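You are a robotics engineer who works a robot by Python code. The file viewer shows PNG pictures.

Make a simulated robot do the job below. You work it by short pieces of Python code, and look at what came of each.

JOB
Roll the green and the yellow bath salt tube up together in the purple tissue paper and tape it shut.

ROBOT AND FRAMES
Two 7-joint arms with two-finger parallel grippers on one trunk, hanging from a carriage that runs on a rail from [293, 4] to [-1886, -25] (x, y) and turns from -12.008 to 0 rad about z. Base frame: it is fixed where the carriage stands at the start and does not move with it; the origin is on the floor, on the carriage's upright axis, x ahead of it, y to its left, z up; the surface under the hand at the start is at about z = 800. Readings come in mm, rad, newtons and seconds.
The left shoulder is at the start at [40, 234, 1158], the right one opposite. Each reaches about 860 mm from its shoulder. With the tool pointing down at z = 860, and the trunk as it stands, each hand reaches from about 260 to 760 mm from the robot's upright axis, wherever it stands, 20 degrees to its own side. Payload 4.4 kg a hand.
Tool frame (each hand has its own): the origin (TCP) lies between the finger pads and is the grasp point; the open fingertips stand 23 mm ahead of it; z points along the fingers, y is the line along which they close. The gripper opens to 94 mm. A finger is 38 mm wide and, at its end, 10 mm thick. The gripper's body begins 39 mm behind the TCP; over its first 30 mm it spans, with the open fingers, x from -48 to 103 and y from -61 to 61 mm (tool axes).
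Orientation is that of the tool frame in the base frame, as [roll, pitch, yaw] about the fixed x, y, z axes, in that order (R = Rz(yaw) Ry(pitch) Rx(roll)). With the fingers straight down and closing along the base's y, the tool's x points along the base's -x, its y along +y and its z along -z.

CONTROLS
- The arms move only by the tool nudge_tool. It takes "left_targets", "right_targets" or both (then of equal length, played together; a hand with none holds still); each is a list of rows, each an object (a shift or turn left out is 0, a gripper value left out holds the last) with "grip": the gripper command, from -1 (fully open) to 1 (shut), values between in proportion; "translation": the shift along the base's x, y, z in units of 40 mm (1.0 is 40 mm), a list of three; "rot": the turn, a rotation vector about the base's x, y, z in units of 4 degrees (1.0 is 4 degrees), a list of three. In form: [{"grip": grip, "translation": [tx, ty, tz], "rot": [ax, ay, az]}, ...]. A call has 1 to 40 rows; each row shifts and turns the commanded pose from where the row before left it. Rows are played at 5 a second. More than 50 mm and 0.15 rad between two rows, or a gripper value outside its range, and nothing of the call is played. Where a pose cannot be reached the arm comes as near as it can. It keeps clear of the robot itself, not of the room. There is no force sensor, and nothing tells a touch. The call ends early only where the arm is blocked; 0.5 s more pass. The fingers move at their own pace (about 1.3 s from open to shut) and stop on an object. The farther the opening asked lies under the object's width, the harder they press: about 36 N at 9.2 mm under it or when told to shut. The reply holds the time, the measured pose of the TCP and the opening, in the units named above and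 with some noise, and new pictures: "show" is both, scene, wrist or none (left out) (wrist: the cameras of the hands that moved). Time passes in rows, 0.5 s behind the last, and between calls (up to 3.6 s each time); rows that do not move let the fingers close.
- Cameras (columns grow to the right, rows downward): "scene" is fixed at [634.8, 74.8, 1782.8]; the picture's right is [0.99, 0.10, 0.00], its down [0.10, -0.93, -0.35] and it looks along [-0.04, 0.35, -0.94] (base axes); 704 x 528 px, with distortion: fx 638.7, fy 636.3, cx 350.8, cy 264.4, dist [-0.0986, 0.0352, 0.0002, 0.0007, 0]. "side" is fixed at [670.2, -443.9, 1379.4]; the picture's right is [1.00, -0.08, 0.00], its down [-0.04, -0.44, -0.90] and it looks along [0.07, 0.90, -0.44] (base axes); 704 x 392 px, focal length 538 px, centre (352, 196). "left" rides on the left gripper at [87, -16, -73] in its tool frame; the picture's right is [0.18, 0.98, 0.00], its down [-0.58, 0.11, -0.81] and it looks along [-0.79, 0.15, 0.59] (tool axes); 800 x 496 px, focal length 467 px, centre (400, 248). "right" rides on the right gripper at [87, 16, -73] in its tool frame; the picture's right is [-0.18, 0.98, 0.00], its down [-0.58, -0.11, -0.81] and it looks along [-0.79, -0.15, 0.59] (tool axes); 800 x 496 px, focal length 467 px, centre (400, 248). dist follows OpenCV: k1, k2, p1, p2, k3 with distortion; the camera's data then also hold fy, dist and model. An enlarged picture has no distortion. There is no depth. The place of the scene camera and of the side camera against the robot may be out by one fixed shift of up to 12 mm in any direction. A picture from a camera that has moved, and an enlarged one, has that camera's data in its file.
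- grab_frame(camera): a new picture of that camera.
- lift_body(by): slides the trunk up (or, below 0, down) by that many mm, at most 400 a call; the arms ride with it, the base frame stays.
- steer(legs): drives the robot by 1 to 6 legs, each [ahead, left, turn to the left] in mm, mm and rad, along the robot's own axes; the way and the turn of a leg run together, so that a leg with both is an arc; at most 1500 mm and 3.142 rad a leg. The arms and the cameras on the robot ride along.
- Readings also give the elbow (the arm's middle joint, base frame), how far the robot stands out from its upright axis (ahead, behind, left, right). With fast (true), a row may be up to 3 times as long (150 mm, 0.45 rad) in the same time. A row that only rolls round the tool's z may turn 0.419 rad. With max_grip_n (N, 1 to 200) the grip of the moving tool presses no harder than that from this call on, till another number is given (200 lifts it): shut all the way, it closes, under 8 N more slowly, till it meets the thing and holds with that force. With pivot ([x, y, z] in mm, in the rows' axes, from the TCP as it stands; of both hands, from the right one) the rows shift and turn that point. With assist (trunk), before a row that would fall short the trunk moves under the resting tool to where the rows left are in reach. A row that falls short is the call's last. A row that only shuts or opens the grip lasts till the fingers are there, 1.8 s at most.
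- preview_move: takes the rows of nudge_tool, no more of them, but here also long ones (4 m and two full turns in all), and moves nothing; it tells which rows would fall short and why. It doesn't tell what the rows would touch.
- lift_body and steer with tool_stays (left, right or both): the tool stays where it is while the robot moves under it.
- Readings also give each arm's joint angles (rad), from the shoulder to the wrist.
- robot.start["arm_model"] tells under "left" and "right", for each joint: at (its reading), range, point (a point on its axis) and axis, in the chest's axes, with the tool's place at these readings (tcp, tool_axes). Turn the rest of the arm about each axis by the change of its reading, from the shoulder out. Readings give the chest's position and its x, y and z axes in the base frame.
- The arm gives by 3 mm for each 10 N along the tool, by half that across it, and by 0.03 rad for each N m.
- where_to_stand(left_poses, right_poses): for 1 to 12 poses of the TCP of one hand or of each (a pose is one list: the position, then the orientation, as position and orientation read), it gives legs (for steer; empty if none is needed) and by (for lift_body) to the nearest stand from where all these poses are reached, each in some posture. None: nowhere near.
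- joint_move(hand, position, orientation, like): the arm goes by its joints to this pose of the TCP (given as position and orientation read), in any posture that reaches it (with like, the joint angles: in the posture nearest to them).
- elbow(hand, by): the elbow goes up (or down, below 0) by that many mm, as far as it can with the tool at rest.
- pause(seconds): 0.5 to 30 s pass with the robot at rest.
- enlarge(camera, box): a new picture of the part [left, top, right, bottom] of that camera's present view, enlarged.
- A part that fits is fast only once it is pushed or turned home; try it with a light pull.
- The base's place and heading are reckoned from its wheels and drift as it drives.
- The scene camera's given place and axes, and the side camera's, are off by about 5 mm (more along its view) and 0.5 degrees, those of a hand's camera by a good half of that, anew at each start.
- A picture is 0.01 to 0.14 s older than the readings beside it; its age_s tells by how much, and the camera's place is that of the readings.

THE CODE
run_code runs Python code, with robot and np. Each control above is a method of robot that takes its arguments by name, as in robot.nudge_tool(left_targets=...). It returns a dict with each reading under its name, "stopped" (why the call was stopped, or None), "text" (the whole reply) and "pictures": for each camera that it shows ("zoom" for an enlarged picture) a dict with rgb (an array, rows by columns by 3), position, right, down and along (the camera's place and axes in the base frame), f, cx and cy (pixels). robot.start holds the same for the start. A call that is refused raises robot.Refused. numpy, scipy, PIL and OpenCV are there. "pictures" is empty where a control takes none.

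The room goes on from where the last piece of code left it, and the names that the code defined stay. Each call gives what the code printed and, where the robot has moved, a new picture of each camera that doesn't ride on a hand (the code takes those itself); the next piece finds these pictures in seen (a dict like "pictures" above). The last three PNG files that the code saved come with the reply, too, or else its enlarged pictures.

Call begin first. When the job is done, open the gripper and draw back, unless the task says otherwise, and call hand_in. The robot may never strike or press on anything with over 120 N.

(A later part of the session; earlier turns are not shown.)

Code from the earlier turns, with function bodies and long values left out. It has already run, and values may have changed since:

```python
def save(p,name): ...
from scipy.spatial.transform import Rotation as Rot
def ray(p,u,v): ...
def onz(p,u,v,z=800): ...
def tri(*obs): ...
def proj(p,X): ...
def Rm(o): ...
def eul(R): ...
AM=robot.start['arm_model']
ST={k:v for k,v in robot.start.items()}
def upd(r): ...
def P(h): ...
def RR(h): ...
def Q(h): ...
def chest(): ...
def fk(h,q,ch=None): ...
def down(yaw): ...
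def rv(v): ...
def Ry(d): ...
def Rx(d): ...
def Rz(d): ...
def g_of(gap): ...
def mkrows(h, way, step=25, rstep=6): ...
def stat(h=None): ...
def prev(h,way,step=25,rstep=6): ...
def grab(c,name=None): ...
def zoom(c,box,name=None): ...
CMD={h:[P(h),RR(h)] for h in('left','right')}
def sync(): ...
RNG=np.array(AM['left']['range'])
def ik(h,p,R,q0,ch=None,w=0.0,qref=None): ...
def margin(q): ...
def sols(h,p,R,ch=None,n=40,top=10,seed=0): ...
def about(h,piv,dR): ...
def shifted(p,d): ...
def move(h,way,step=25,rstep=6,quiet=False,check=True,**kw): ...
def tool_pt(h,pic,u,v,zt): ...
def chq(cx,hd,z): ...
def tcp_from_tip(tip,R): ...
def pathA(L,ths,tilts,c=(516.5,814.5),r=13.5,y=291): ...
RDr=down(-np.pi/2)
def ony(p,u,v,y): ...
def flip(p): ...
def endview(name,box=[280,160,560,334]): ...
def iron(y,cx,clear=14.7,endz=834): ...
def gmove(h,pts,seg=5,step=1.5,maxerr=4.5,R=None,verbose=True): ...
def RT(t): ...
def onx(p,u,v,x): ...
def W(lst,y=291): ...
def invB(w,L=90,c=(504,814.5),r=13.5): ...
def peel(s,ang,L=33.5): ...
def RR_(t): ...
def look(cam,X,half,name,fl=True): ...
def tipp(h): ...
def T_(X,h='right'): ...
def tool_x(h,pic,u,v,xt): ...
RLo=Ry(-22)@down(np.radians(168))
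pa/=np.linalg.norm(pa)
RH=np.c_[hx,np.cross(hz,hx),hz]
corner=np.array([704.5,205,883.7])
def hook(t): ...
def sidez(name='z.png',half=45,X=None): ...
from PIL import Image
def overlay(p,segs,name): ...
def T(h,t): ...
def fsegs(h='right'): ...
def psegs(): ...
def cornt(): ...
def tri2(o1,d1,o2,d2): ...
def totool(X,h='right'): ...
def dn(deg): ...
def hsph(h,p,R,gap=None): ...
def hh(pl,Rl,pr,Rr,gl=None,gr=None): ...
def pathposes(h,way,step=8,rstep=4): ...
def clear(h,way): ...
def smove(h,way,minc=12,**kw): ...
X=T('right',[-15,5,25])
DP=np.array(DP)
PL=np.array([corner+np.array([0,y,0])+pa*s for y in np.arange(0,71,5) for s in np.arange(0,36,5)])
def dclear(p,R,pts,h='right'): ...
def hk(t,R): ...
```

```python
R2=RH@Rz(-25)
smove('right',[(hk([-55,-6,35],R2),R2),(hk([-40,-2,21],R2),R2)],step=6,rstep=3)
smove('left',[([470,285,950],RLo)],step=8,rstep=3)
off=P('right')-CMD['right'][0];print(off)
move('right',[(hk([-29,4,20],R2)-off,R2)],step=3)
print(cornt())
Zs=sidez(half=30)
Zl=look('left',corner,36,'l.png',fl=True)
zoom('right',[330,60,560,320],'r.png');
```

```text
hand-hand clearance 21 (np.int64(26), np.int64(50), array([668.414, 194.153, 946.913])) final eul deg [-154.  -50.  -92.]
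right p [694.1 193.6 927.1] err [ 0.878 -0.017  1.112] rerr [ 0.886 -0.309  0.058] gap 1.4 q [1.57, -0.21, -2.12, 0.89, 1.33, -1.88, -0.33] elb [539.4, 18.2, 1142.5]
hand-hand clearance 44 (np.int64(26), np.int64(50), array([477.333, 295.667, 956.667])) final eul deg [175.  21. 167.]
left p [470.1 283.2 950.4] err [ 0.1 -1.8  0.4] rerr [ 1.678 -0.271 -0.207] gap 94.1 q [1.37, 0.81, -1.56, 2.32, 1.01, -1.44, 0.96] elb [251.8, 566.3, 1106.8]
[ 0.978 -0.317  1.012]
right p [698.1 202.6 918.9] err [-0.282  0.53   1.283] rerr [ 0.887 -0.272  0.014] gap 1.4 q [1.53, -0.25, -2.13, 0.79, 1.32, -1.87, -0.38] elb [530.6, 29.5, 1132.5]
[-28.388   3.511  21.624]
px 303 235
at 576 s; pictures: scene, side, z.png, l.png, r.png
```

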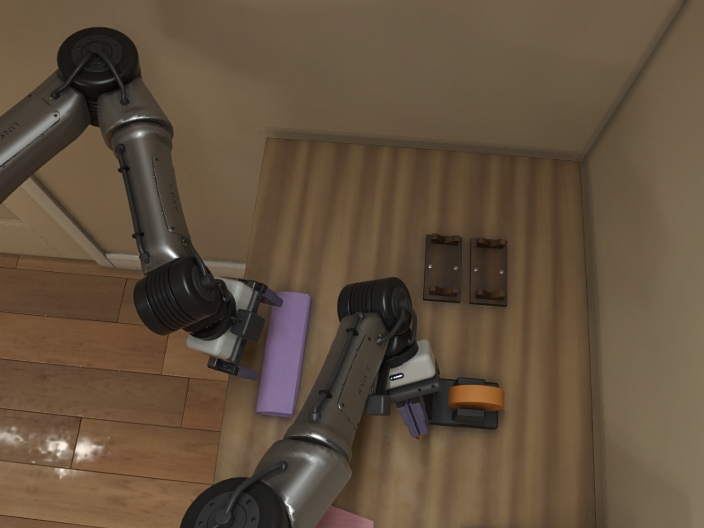

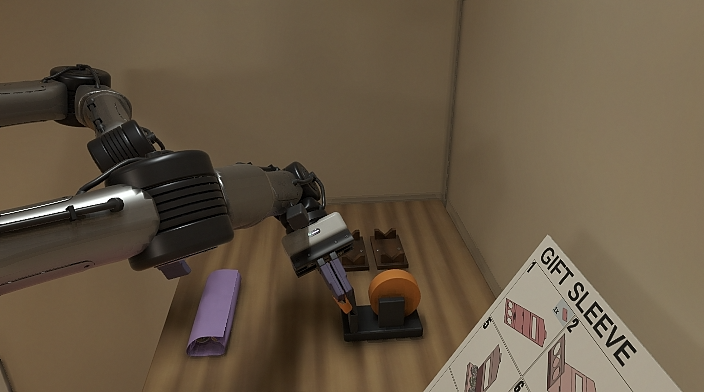

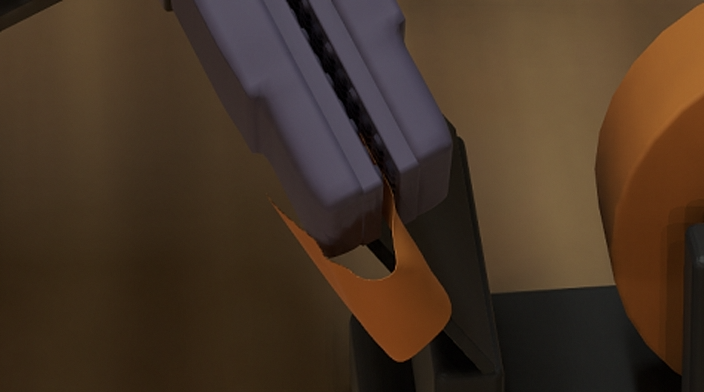

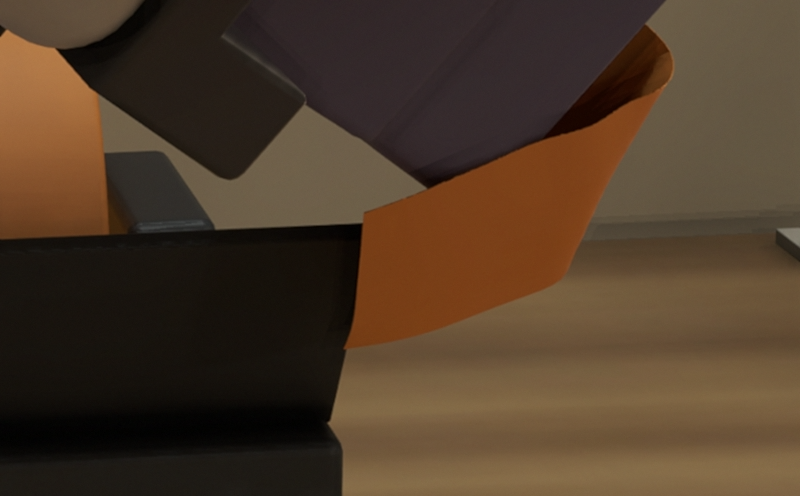

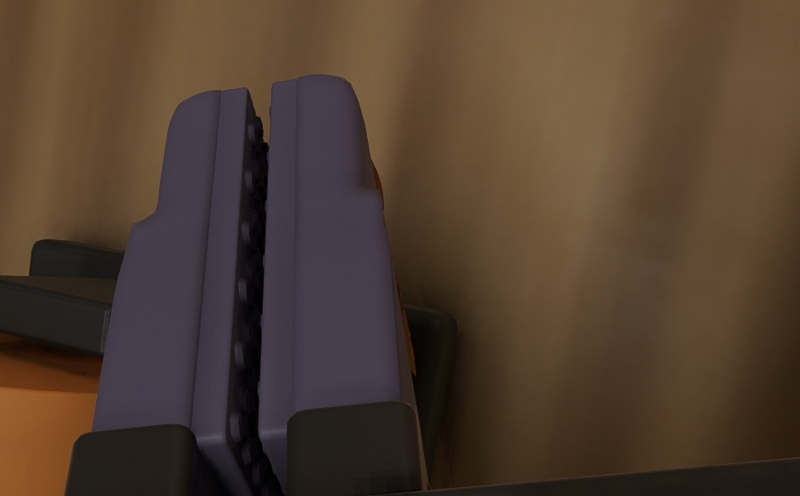

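```python
off=np.array([0.,0.3,1.2])
ok=gmove('right',[hk([-29,15,19.5],R2)-off,hk([-29,23,22],R2)-off],seg=4,step=1.3,maxerr=4.5,R=R2)
print(cornt())
Zs=sidez(half=32)
Zl=look('left',corner,38,'l.png',fl=True)
zoom('right',[330,60,560,320],'r.png');
```

```text
[701.8 203.5 918.3] [-0.324  0.658 -0.172]
   [706.1 203.3 920. ] [ 0.233 -0.314  0.672]
   [709.8 203.5 920.3] [ 0.191 -0.886  0.116]
   [712.5 206.2 921. ] [ 0.794  0.428 -0.404]
   [714.4 207.6 922.1] [ 0.598  0.441 -0.523]
   [717.6 208.8 922.9] [ 1.701  0.255 -0.943]
[-26.858  24.283  20.29 ]
px 304 235
at 582 s; pictures: scene, side, z.png, l.png, r.png
```

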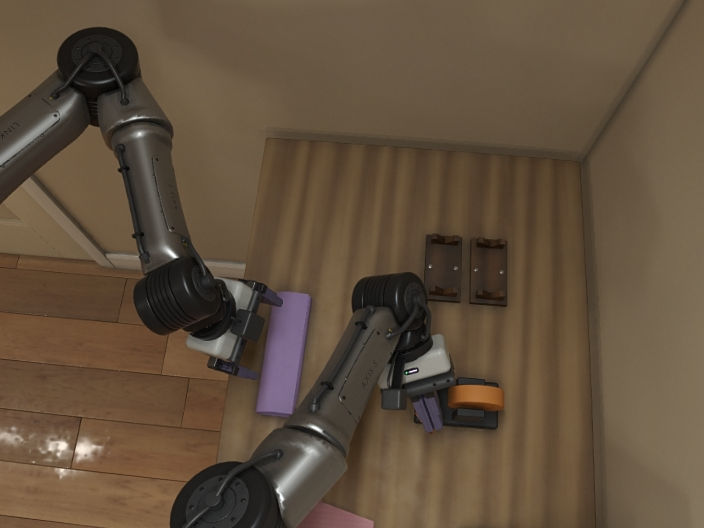

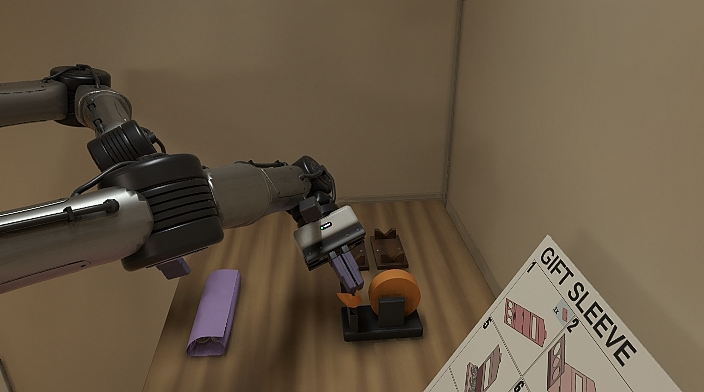

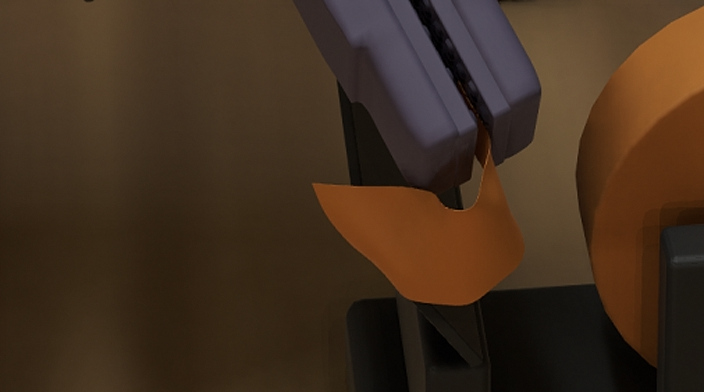

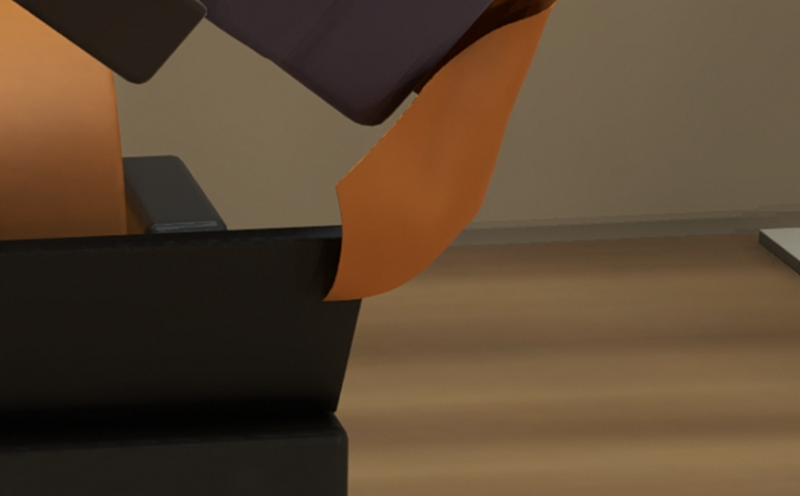

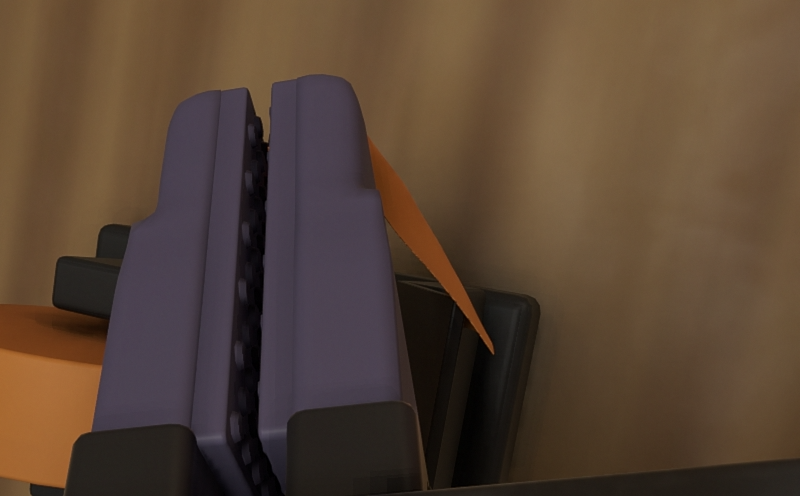

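```python
off=np.array([0.8,0.3,-0.3])
ok=gmove('right',[hk([-27,30,32],R2)-off,hk([-24,32,42],R2)-off],seg=4,step=1.3,maxerr=4.5,R=R2)
print(cornt())
Zs=sidez(half=34)
Zl=look('left',corner,42,'l.png',fl=True)
zoom('right',[330,40,600,300],'r.png');
```

```text
[716.7 211.1 924.3] [ 0.408 -0.056 -1.465]
   [716.7 215.3 927. ] [ 0.015  1.533 -0.687]
   [717.5 217.  928.8] [ 0.422  0.622 -0.809]
   [718.  218.7 930.5] [ 0.529 -0.289 -1.031]
   [718.1 222.8 931.9] [ 1.352  0.614 -0.976]
   [718.  224.8 932.9] [ 1.976 -0.584 -1.322]
   [716.7 229.2 934.4] [ 1.4    0.619 -1.167]
[-22.334  32.664  41.704]
px 303 235
at 588 s; pictures: scene, side, z.png, l.png, r.png
```

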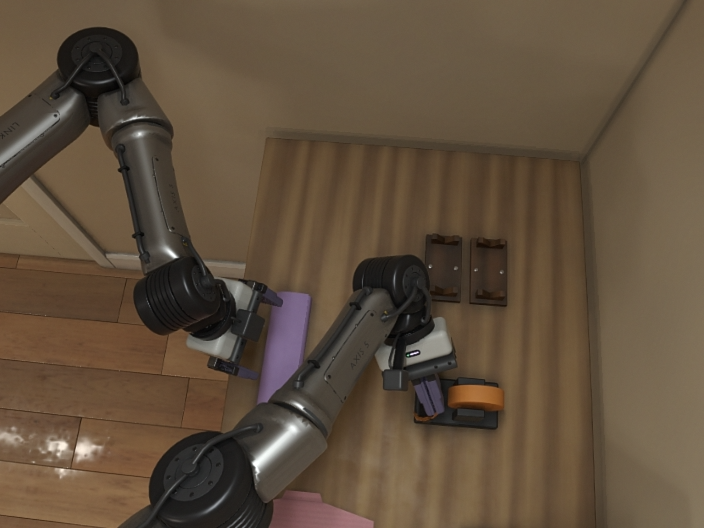

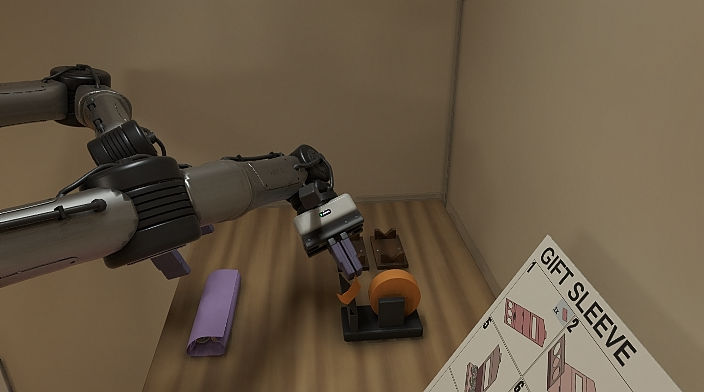

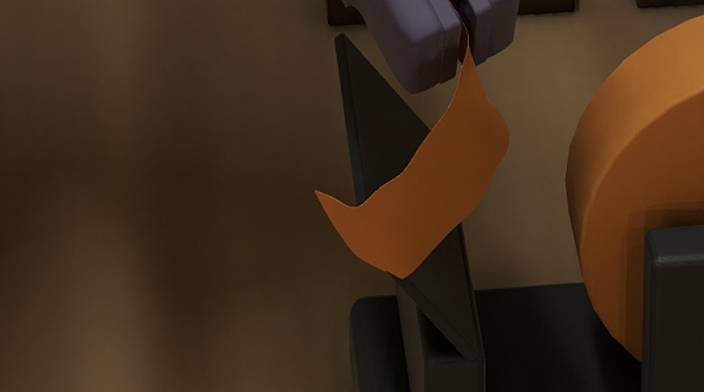

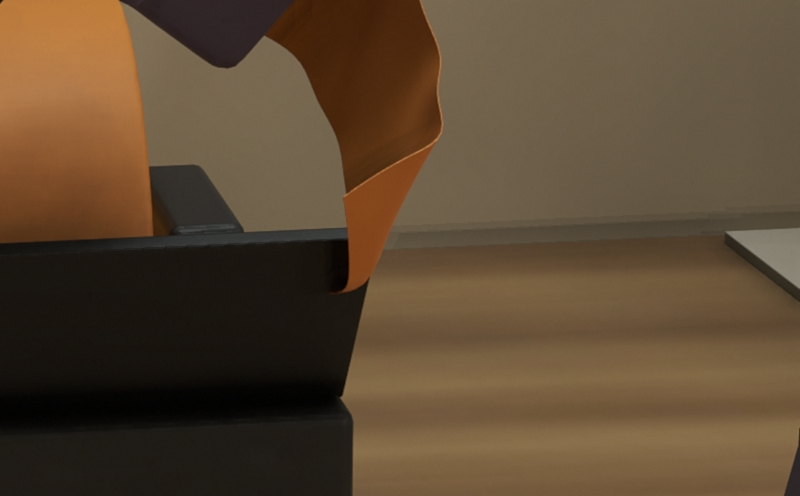

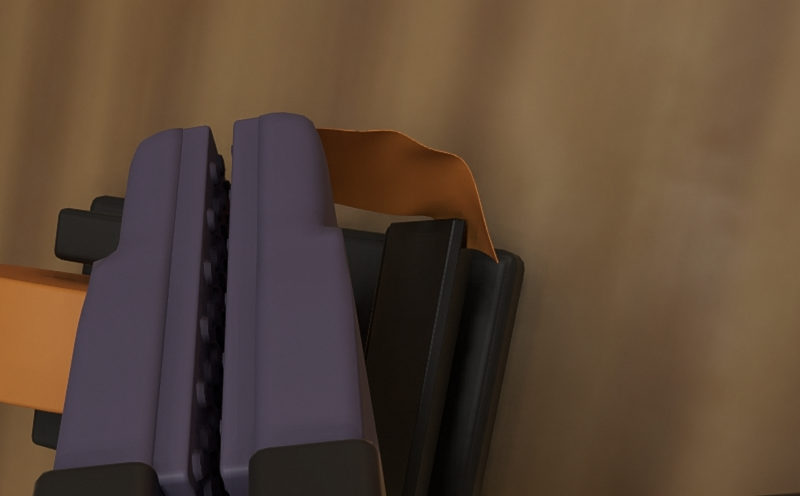

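```python
off=np.array([1.3,0.3,-1.0])
ok=gmove('right',[hk([-27,26,52],R2)-off,hk([-33,17,58],R2)-off],seg=4,step=1.3,maxerr=4.5,R=R2,verbose=False)
print(cornt())
Zs=sidez(half=38,X=corner+np.array([0,0,12]))
Zl=look('left',corner+np.array([0,0,8]),44,'l.png',fl=True)
zoom('right',[300,30,570,290],'r.png');
```

```text
[-33.422  18.136  59.084]
px 303 245
at 597 s; pictures: scene, side, z.png, l.png, r.png
```

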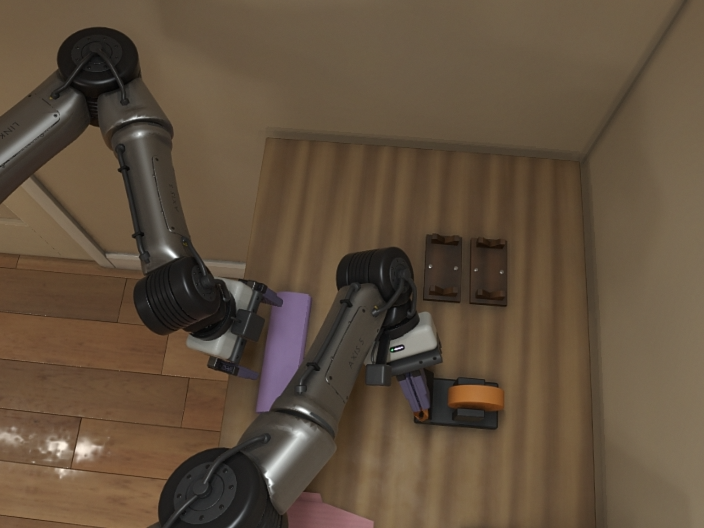

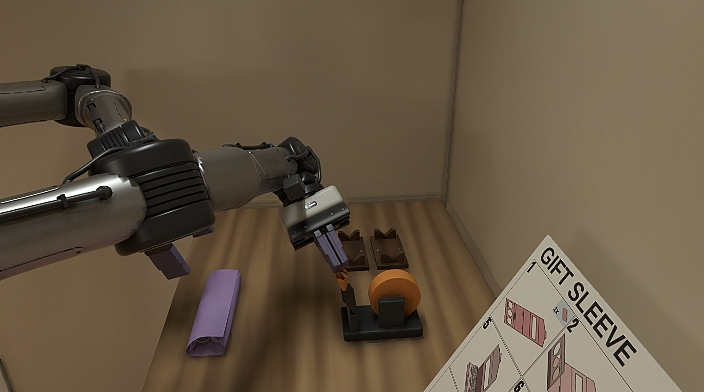

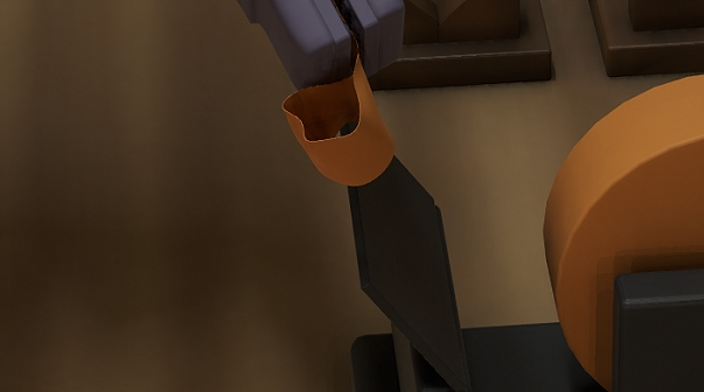

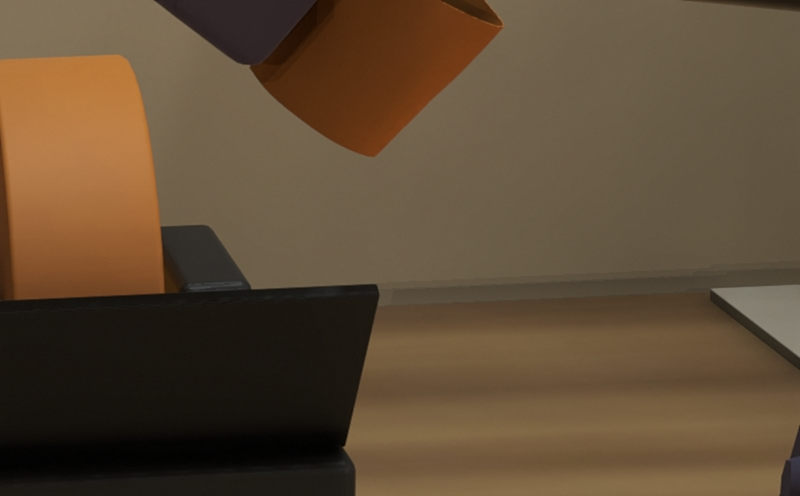

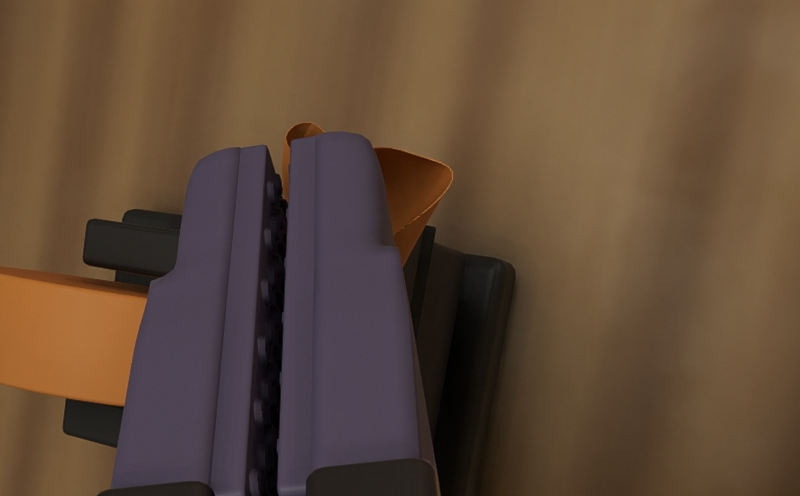

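```python
smove('right',[([660,235,965],R2),([640,235,960],dn(-90))],step=10,rstep=4)
X=T('right',[-5,8,30])
Zl=look('left',X,36,'l.png',fl=True);pose1=(P('right').copy(),RR('right').copy());Zl1=Zl
smove('right',[([625,260,950],dn(-45)),([610,275,945],dn(-5))],step=10,rstep=5)
X=T('right',[-5,8,30])
Zl=look('left',X,40,'l2.png',fl=True);pose2=(P('right').copy(),RR('right').copy());Zl2=Zl
zoom('right',[300,30,570,290],'r.png');
```

```text
hand-hand clearance 51 (np.int64(27), np.int64(50), array([660., 235., 965.])) final eul deg [180.   0. -90.]
right p [641.8 236.4 959.9] err [ 1.8  1.4 -0.1] rerr [ 0.627 -0.553 -0.702] gap 1.4 q [1.51, 0.12, -1.59, 1.29, 1.52, -1.52, -0.04] elb [593.8, -89.4, 1137.0]
px 337 275
hand-hand clearance 63 (np.int64(26), np.int64(20), array([610., 275., 945.])) final eul deg [180.   0.  -5.]
right p [611.4 276.4 944.1] err [ 1.4  1.4 -0.9] rerr [ 0.605  0.577 -0.561] gap 1.4 q [1.5, 0.0, -1.62, 1.21, 1.53, -1.49, -1.49] elb [575.5, -50.6, 1130.2]
px 379 235
at 606 s; pictures: scene, side, l.png, l2.png, r.png
```

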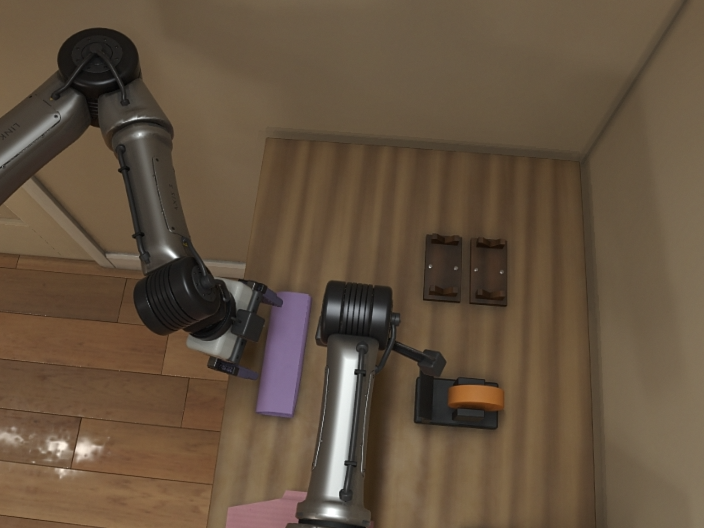

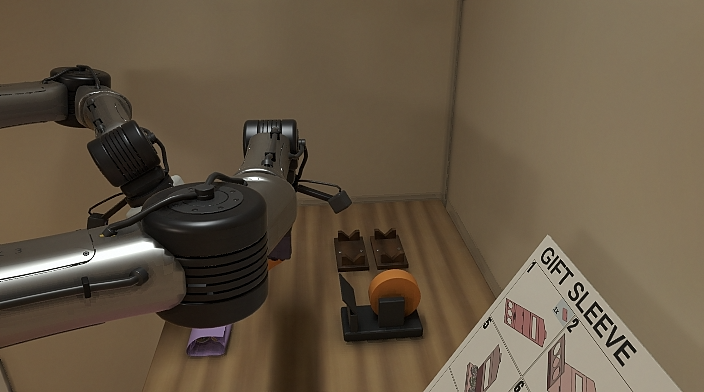

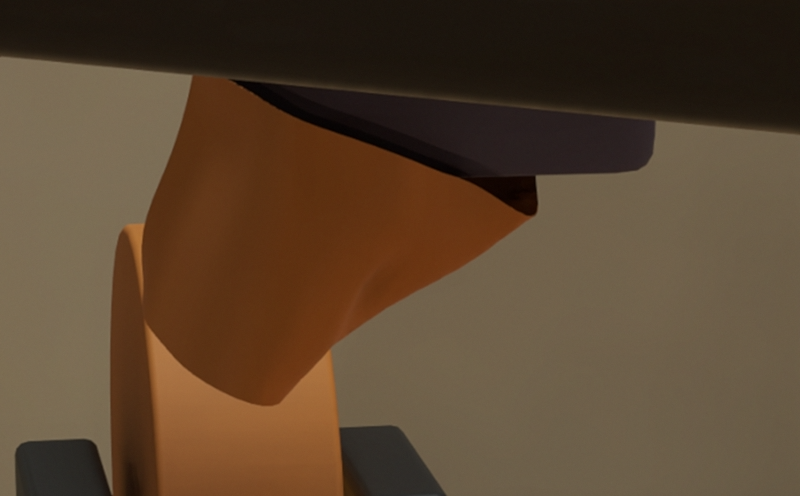

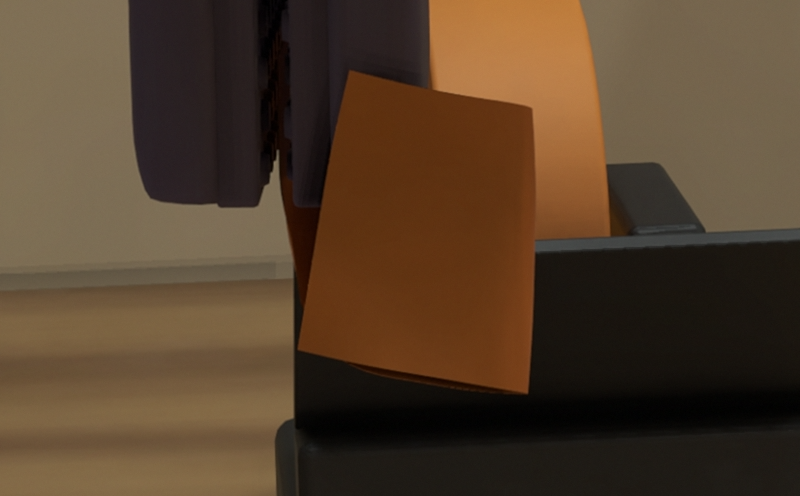

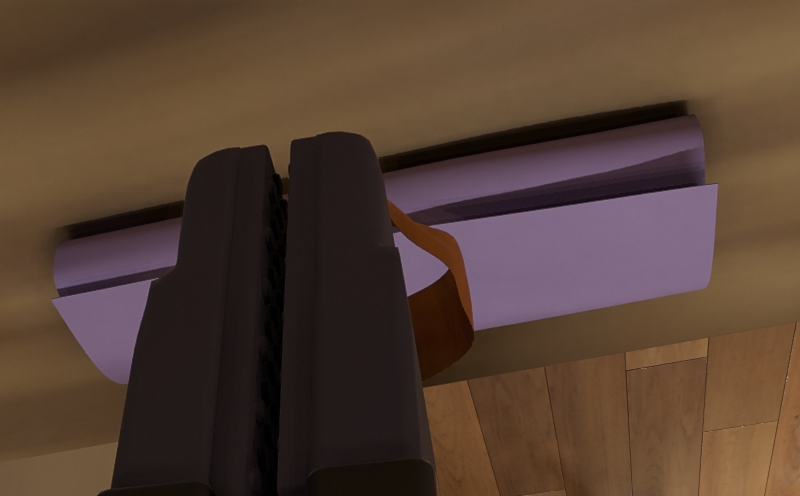

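```python
smove('right',[([610,275,940],dn(35))],step=10,rstep=5)
X=T('right',[-15,5,25])
Zl=look('left',X,34,'l.png',fl=True);pose3=(P('right').copy(),RR('right').copy());Zl3=Zl
smove('right',[([610,275,940],dn(70))],step=10,rstep=5)
X=T('right',[-15,5,25])
Zl=look('left',X,34,'l2.png',fl=True);pose4=(P('right').copy(),RR('right').copy());Zl4=Zl
```

```text
hand-hand clearance 43 (np.int64(26), np.int64(21), array([610., 275., 940.])) final eul deg [180.   0.  35.]
right p [611.7 275.8 938.7] err [ 1.7  0.8 -1.3] rerr [-0.019  0.893 -0.683] gap 1.4 q [1.49, 0.0, -1.63, 1.2, 1.53, -1.48, -2.19] elb [575.7, -45.7, 1130.7]
px 367 233
hand-hand clearance 42 (np.int64(26), np.int64(21), array([610., 275., 940.])) final eul deg [180.   0.  70.]
right p [611.3 275.5 940. ] err [1.3 0.5 0. ] rerr [-0.402  0.733 -0.389] gap 1.4 q [1.48, -0.0, -1.62, 1.19, 1.52, -1.5, -2.81] elb [574.5, -43.4, 1129.6]
px 362 239
at 610 s; pictures: scene, side, l.png, l2.png
```

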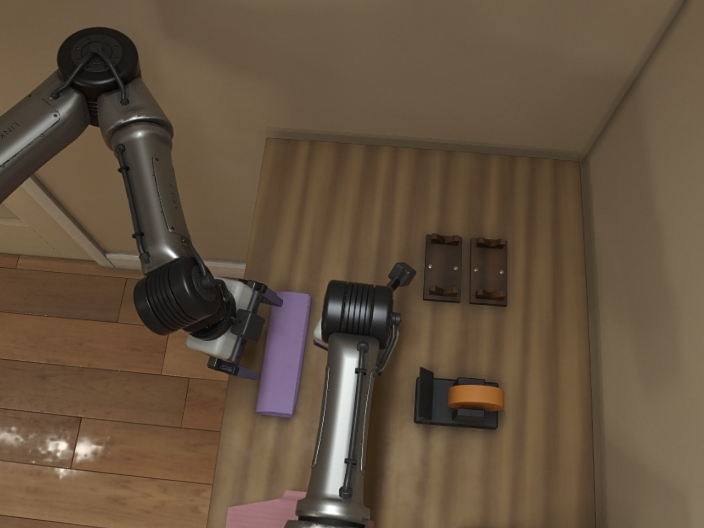

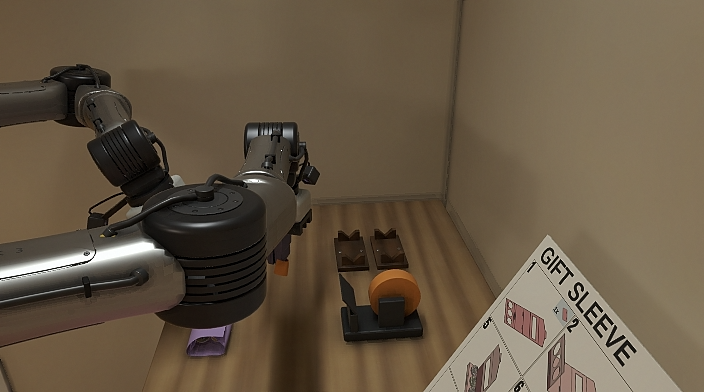

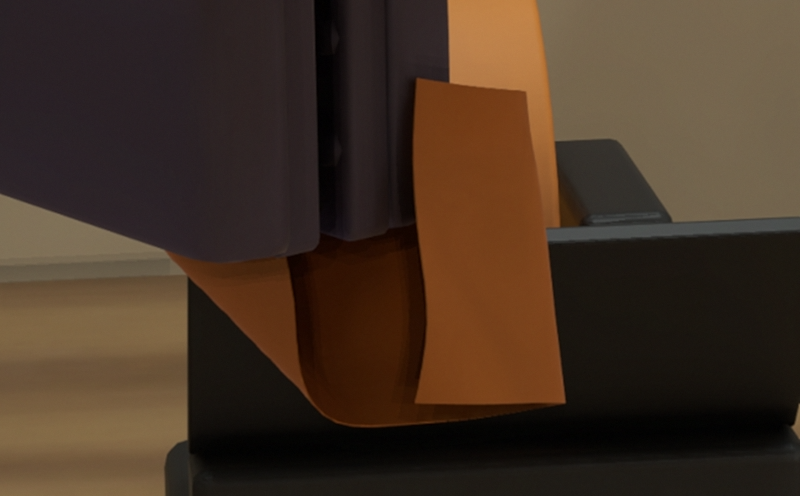

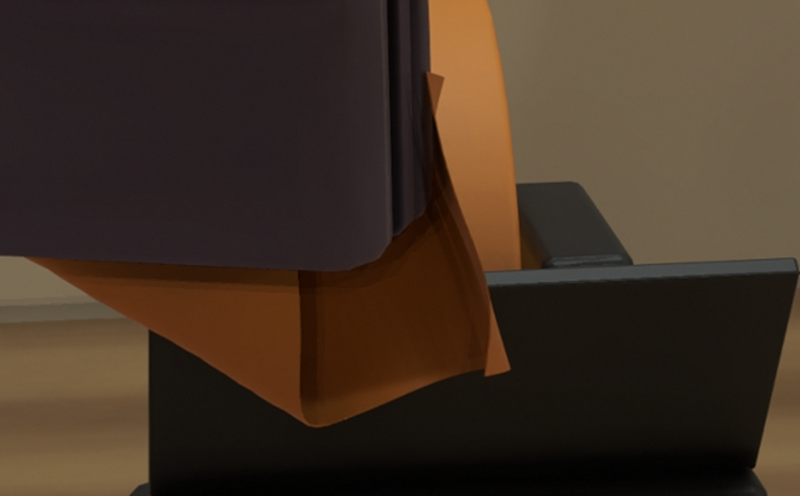

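```python
def inframe(pic,pose):
    q=dict(pic);p,R=pose
    q['position']=R.T@(np.array(pic['position'])-p)
    for k in ('right','down','along'): q[k]=R.T@np.array(pic[k])
    return q
V=[inframe(z,p) for z,p in ((Zl1,pose1),(Zl2,pose2),(Zl3,pose3),(Zl4,pose4))]
def tsegs():
    s=[]
    for y0,y1 in ((0.7,10.7),(-0.7,-10.7)):
        c=[(-19,y0),(19,y0),(19,y1),(-19,y1)]
        for i in range(4):
            s.append(([*c[i],23],[*c[(i+1)%4],23],(0,255,0)));s.append(([*c[i],23],[*c[i],5],(0,255,0)))
    return s
ims=[]
for i,v in enumerate(V):
    overlay(v,tsegs(),'t.png');ims.append(np.array(Image.open('t.png')))
Image.fromarray(np.vstack([np.hstack(ims[:2]),np.hstack(ims[2:])])).save('ov.png')
print('A',tri((V[1],349,71),(V[2],416,79),(V[3],428,72)))
print('B',tri((V[1],298,349),(V[2],415,404),(V[3],485,376)))
print(RNG, AM['left'].keys())
print(robot.start['text'][:1500])
```

```text
A (array([-18.135,   4.687,  11.584]), [0.1, 0.2, 0.1])
B (array([-22.984,   0.102,  33.921]), [0.1, 0.3, 0.3])
[[-1.152  2.967]
 [-0.401  2.566]
 [-2.566  2.566]
 [ 0.035  2.513]
 [-2.862  2.862]
 [-2.007  2.007]
 [-3.002  3.002]] dict_keys(['at', 'range', 'point', 'axis', 'slides', 'tcp', 'tool_axes'])
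t: 0.0
left_position: [356.7, 422.4, 1111.9]
left_orientation: [-3.141, 0.0, 3.141]
left_finger_gap: 94.0
left_joint angles: [-0.049, 1.876, 0.216, 2.164, 1.915, -1.532, 0.628]
left_elbow: [75.2, 592.9, 1273.7]
right_position: [582.2, 72.1, 1089.6]
right_orientation: [-3.141, 0.0, -3.142]
right_finger_gap: 93.9
right_joint angles: [1.662, -0.002, -1.428, 1.108, -1.553, 1.738, -2.025]
right_elbow: [412.1, -202.3, 1194.6]
trunk travel left (down, up): [-375.0, 395.0]
robot x, y, heading: [-1.6, -1.1, 0.005]
stands out: [633.0, 94.0, 670.0, 293.0]
chest position: [-0.2, 1.1, 1158.9]
chest axes: [[1.0, 0.0, 0.0], [0.0, 1.0, 0.0], [0.0, 0.0, 1.0]]
at 610 s; pictures: t.png, ov.png
```

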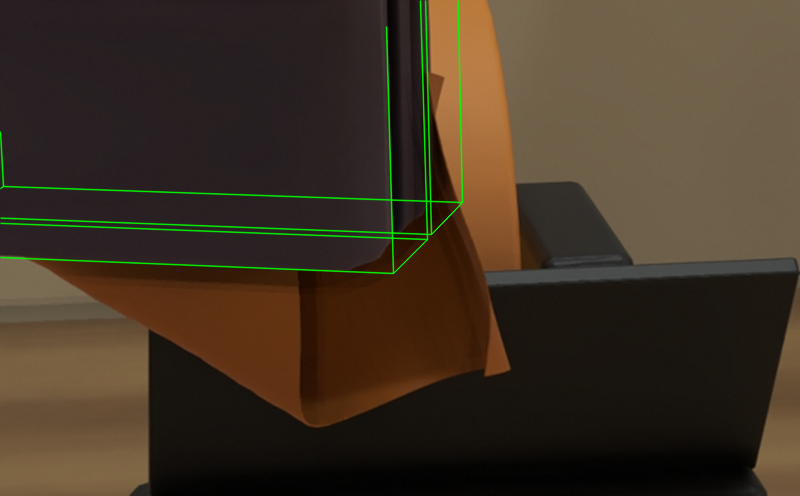

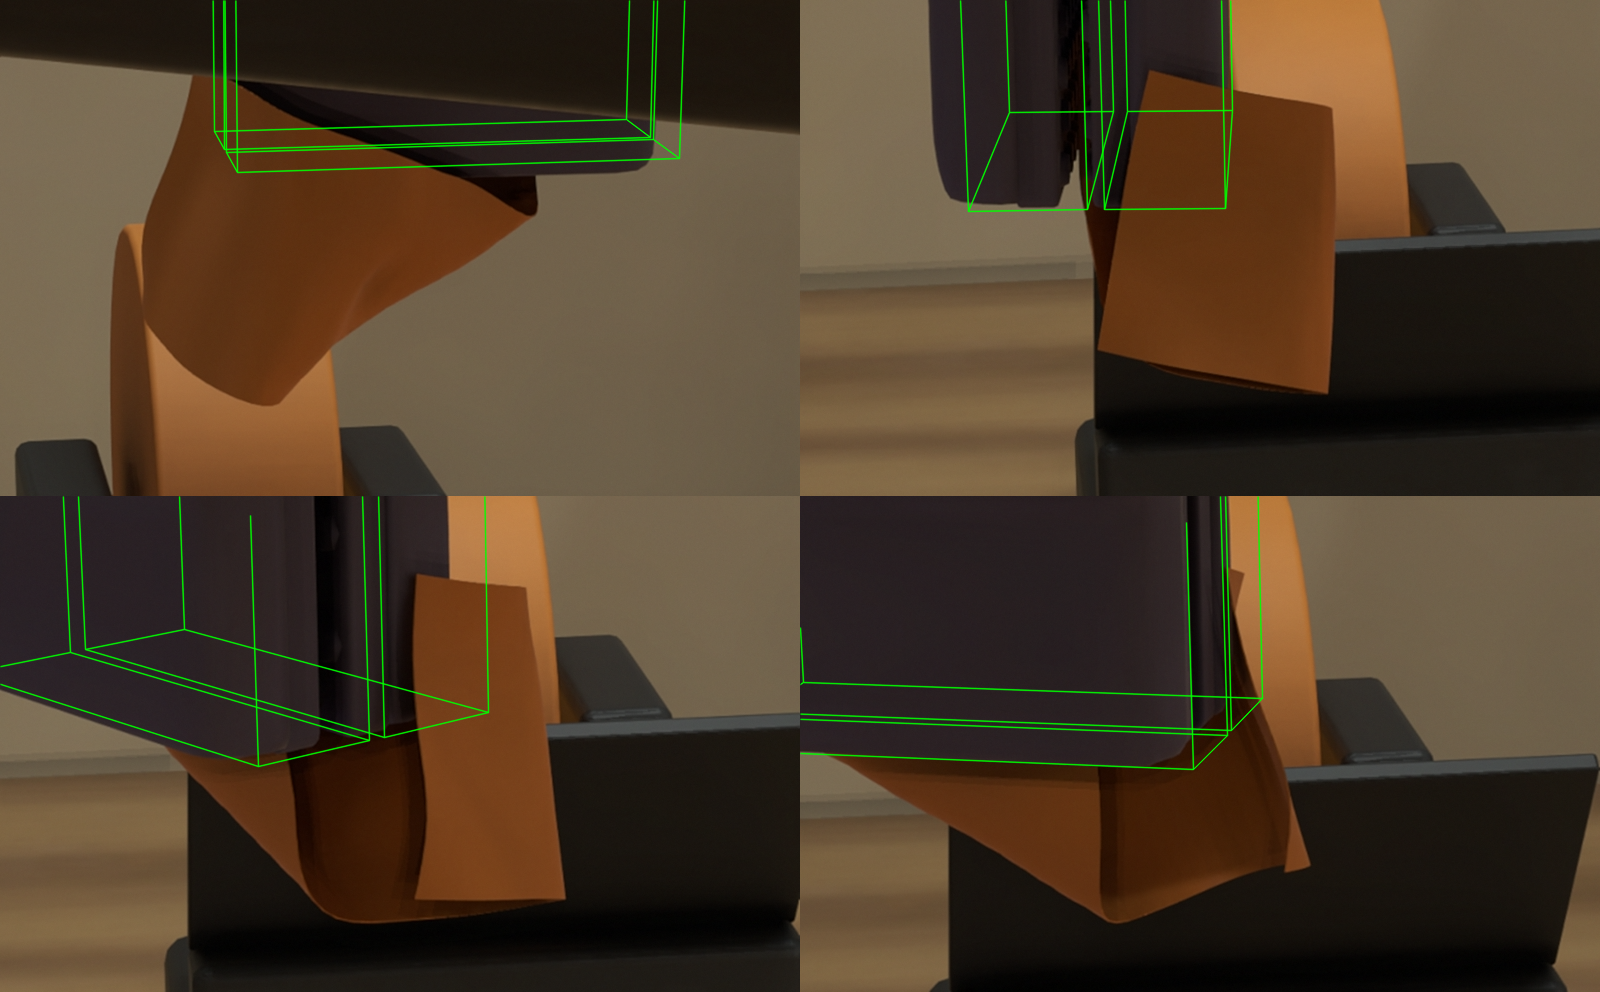

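```python
Vc=[shifted(v,2.7*np.array(v['right'])) for v in V]
print('A',tri((Vc[1],349,71),(Vc[2],416,79),(Vc[3],428,72)))
print('B',tri((Vc[1],298,349),(Vc[2],415,404),(Vc[3],485,376)))
print('free edge mid', tri((Vc[2],420,250),(Vc[3],465,232)))
print('inner edge root', ony(Vc[3],299,272,0), ony(Vc[2],287,258,0))
print('inner edge low', tri((Vc[2],303,385),(Vc[3],302,405)))
print('bottom', tri((Vc[2],350,427),(Vc[3],316,427),(Vc[0],272,405)))
print('far corner', tri((Vc[2],565,403),(Vc[1],528,393)))
print('+x fold', tri((Vc[0],537,208),(Vc[3],30,258)))
print('finger side', ony(Vc[3],390,200,-3), ony(Vc[2],318,200,-1.5))
```

```text
A (array([-19.941,   7.18 ,  11.672]), [0.6, 0.4, 0.4])
B (array([-24.764,   2.578,  34.001]), [0.7, 0.6, 0.5])
free edge mid (array([-23.622,   3.724,  23.378]), [0.0, 0.0])
inner edge root [-11.648   0.     26.039] [-12.825   0.     25.353]
inner edge low (array([-10.644,   2.746,  36.815]), [0.6, 0.6])
bottom (array([-11.175,   8.022,  41.983]), [1.7, 1.5, 3.1])
far corner (array([-18.822,  21.781,  39.505]), [0.3, 0.3])
+x fold (array([11.22 ,  4.454, 27.652]), [0.8, 0.8])
finger side [-19.675  -3.     19.435] [-18.64   -1.5    19.617]
at 610 s; pictures: none, as the robot has not moved
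```

```python
def lay(cx,cy,phi,aR=45,aL=45,half=24,z=829.5):
    Z=Rz(phi);c=np.array([cx,cy,z])
    Rr=Z@Ry(-(90-aR))@dn(-90);Rl=Z@Ry(90-aL)@dn(90)
    pr=c+Z@np.array([-half,0,0])-Rr@np.array([0,0,23.]);pl=c+Z@np.array([half,0,0])-Rl@np.array([-20,0,23.])
    return pl,Rl,pr,Rr
print(chest())
for phi in (0,45,90):
    pl,Rl,pr,Rr=lay(481,291,phi)
    print('phi',phi,'hh',hh(pl,Rl,pr,Rr,2,2))
    print(' left');sols('left',pl,Rl,n=30,top=5)
    print(' right');sols('right',pr,Rr,n=30,top=5)
stat()
```

```text
(array([ 117.2,    2.8, 1162.1]), array([[ 0.94 , -0.342,  0.   ],
       [ 0.342,  0.94 ,  0.   ],
       [ 0.   , -0.   ,  1.   ]]))
phi 0 hh (np.float64(33.57584595332508), np.int64(0), np.int64(0))
 left
0.24 [1.62, 0.23, -2.33, 1.27, -0.86, 1.59, 1.99] [ 401.28   422.495 1158.977]
0.12 [1.67, 0.18, -2.44, 1.27, -0.77, 1.53, 1.94] [ 408.729  408.319 1174.469]
0.01 [1.24, 0.38, -1.6, 1.27, 1.75, -2.0, -0.95] [ 355.208  456.776 1043.446]
0.01 [1.24, 0.38, -1.6, 1.27, -1.39, 2.0, 2.19] [ 355.172  456.782 1043.371]
0.01 [1.24, 0.38, -1.6, 1.27, 1.75, -2.0, -0.95] [ 355.208  456.776 1043.446]
 right
0.12 [1.21, -0.25, -1.85, 1.56, -2.55, 1.89, -2.52] [ 502.087   23.556 1027.21 ]
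0.1 [1.34, -0.3, -1.97, 1.56, -2.38, 1.79, -2.39] [ 505.38    40.507 1070.245]
0.1 [1.35, -0.3, -1.98, 1.56, -2.36, 1.78, -2.38] [ 505.23    41.949 1073.712]
0.08 [1.14, -0.24, -1.79, 1.56, 0.51, -1.92, 0.56] [ 497.618   16.681 1008.352]
0.07 [1.42, -0.33, -2.04, 1.56, -2.28, 1.72, -2.32] [ 502.77    51.429 1095.834]
phi 45 hh (np.float64(33.575845953325135), np.int64(0), np.int64(0))
 left
0.56 [1.42, 0.62, -1.92, 1.44, 2.25, -1.44, -0.51] [ 304.774  527.878 1102.975]
0.36 [1.16, 0.65, -1.49, 1.44, 2.0, -1.65, -0.38] [ 279.019  526.566 1037.798]
0.26 [1.63, 0.52, -2.3, 1.44, -0.61, 1.28, 2.45] [ 335.68   507.061 1161.482]
0.09 [0.88, 0.58, -1.01, 1.44, -1.41, 1.91, 2.84] [259.964 497.28  964.625]
0.02 [0.81, 0.54, -0.89, 1.44, 1.66, -1.99, -0.29] [257.136 484.184 946.024]
 right
0.5 [1.05, 0.1, -1.71, 1.91, 0.25, -1.47, -0.12] [541.723 -97.454 972.902]
0.36 [1.47, -0.05, -2.09, 1.91, 0.45, -1.3, 0.35] [ 566.663  -35.836 1107.373]
0.32 [0.3, -0.08, -1.0, 1.91, -0.22, -1.48, -1.0] [ 335.116 -108.085  812.802]
0.25 [0.2, -0.15, -0.9, 1.91, -0.28, -1.45, -1.14] [292.998 -96.334 806.729]
0.18 [1.7, -0.22, -2.31, 1.91, -2.61, 1.14, -2.48] [ 538.277   16.589 1188.2  ]
phi 90 hh (np.float64(33.57584595332508), np.int64(0), np.int64(0))
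 left
0.43 [0.45, 0.68, -0.54, 1.81, 1.58, -1.58, 0.34] [143.657 499.319 902.249]
0.34 [0.4, 0.61, -0.44, 1.81, 1.52, -1.67, 0.34] [144.756 480.107 884.449]
0.31 [0.39, 0.59, -0.41, 1.81, 1.5, -1.7, 0.34] [145.554 472.816 878.423]
0.2 [0.48, 0.72, -0.6, 1.81, -1.53, 1.53, -2.8] [143.761 510.067 913.607]
0.2 [0.35, 0.5, -0.3, 1.81, 1.42, -1.81, 0.32] [150.181 445.203 858.67 ]
 right
0.64 [0.74, 0.27, -1.22, 1.88, 0.7, -1.05, -1.43] [ 500.449 -184.07   896.939]
0.54 [0.49, 0.14, -0.93, 1.88, 0.62, -1.25, -1.69] [ 427.102 -163.783  841.684]
0.49 [0.43, 0.09, -0.84, 1.88, 0.59, -1.3, -1.78] [ 401.113 -152.494  829.008]
0.45 [0.39, 0.05, -0.79, 1.88, 0.56, -1.34, -1.83] [ 385.181 -144.648  822.798]
0.45 [0.9, 0.31, -1.41, 1.88, -2.42, 0.93, 1.88] [ 536.881 -185.358  939.188]
left p [469.7 283.1 949.8] err [-0.3 -1.9 -0.2] rerr [ 1.678 -0.269 -0.093] gap 94.1 q [1.37, 0.81, -1.56, 2.32, 1.01, -1.44, 0.96] elb [249.3, 565.0, 1106.8]
right p [611.3 275.5 940. ] err [1.3 0.5 0. ] rerr [-0.402  0.733 -0.389] gap 1.4 q [1.48, -0.0, -1.62, 1.19, 1.52, -1.5, -2.81] elb [574.5, -43.4, 1129.6]
at 610 s; pictures: none, as the robot has not moved
```

```python
import time
def rodr(a,th):
    K=np.array([[0,-a[2],a[1]],[a[2],0,-a[0]],[-a[1],a[0],0]])
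    return np.eye(3)+np.sin(th)[:,None,None]*K+(1-np.cos(th))[:,None,None]*(K@K)
def bfk(h,q,ch):
    m=AM[h];n=len(q);R=np.tile(np.eye(3),(n,1,1));t=np.zeros((n,3));pts=[]
    for i in range(7):
        a=np.array(m['axis'][i],float);a/=np.linalg.norm(a);p=np.array(m['point'][i],float)
        pts.append(R@p+t);Ri=rodr(a,q[:,i]-m['at'][i])
        t=t+np.einsum('nij,nj->ni',R,p-Ri@p);R=R@Ri
    c,C=ch
    return c+(R@np.array(m['tcp'])+t)@C.T,C@R@np.array(m['tool_axes']).T,c+np.stack(pts,1)@C.T
ch=chest()
for h in ('left','right'):
    p,R,pts=bfk(h,np.array([Q(h)]),ch);print(h,p,pts.round(0),np.array(AM[h]['range']).T)
def best(h,p,R,ch,n=14,ylim=575):
    rg=np.random.default_rng(1);out=[]
    for i in range(n):
        q,e=ik(h,p,R,rg.uniform(RNG[:,0],RNG[:,1]),ch)
        if e<1:
            el=fk(h,q,ch)[2][3]
            if el[1]<ylim and el[2]>980: out.append((round(margin(q),2),np.round(q,2).tolist(),el.round(0).tolist()))
    return sorted(out,reverse=True)[:2]
t0=time.time()
pl,Rl,pr,Rr=lay(481,291,180)
for cx,hd in ((117,0.35),(20,0.35),(20,0.1),(-40,0.3)):
    c=chq(cx,hd,1160);print(cx,hd);print('  L',best('left',pl,Rl,c));print('  R',best('right',pr,Rr,c))
print(time.time()-t0)
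```

```text
left [[468.687 284.141 948.923]] [[[ 100.  168. 1162.]
  [  75.  237. 1162.]
  [ 118.  339. 1147.]
  [ 248.  566. 1106.]
  [ 318.  483. 1100.]
  [ 407.  280. 1099.]
  [ 428.  281. 1048.]]] [[-1.152 -0.401 -2.566  0.035 -2.862 -2.007 -3.002]
 [ 2.967  2.566  2.566  2.513  2.862  2.007  3.002]]
right [[609.915 276.556 938.684]] [[[ 210. -135. 1162.]
  [ 235. -204. 1162.]
  [ 340. -165. 1152.]
  [ 574.  -46. 1128.]
  [ 608.   57. 1118.]
  [ 612.  278. 1101.]
  [ 611.  277. 1046.]]] [[-1.152 -0.401 -2.566  0.035 -2.862 -2.007 -3.002]
 [ 2.967  2.566  2.566  2.513  2.862  2.007  3.002]]
117 0.35
  L [(0.14, [1.51, 0.72, -2.29, 2.37, 0.08, -1.18, -2.87], [273.0, 550.0, 1122.0]), (0.14, [0.86, 0.88, -1.53, 2.37, 0.15, -1.25, 2.85], [168.0, 556.0, 990.0])]
  R [(0.25, [1.16, -0.15, -1.41, 0.8, -1.26, 1.67, -0.29], [522.0, -10.0, 1017.0]), (0.24, [1.33, -0.16, -1.83, 0.8, -0.83, 1.5, -0.39], [536.0, -2.0, 1065.0])]
20 0.35
  L [(0.27, [0.94, 0.73, -1.45, 2.1, 0.31, -1.16, 2.74], [129.0, 530.0, 986.0]), (0.24, [0.97, 0.73, -1.49, 2.1, 0.31, -1.15, 2.76], [133.0, 532.0, 993.0])]
  R []
20 0.1
  L [(0.12, [1.52, 0.92, -2.23, 2.27, 0.16, -1.12, -2.88], [253.0, 542.0, 1127.0]), (0.05, [0.87, 1.02, -1.46, 2.27, 0.21, -1.2, 2.95], [178.0, 556.0, 1020.0])]
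  R []
-40 0.3
  L [(0.32, [0.96, 0.69, -1.39, 1.95, 0.37, -1.11, 2.68], [111.0, 515.0, 986.0]), (0.25, [1.04, 0.69, -1.49, 1.95, 0.37, -1.08, 2.75], [119.0, 520.0, 1005.0])]
  R []
11.138096570968628
at 610 s; pictures: none, as the robot has not moved
```

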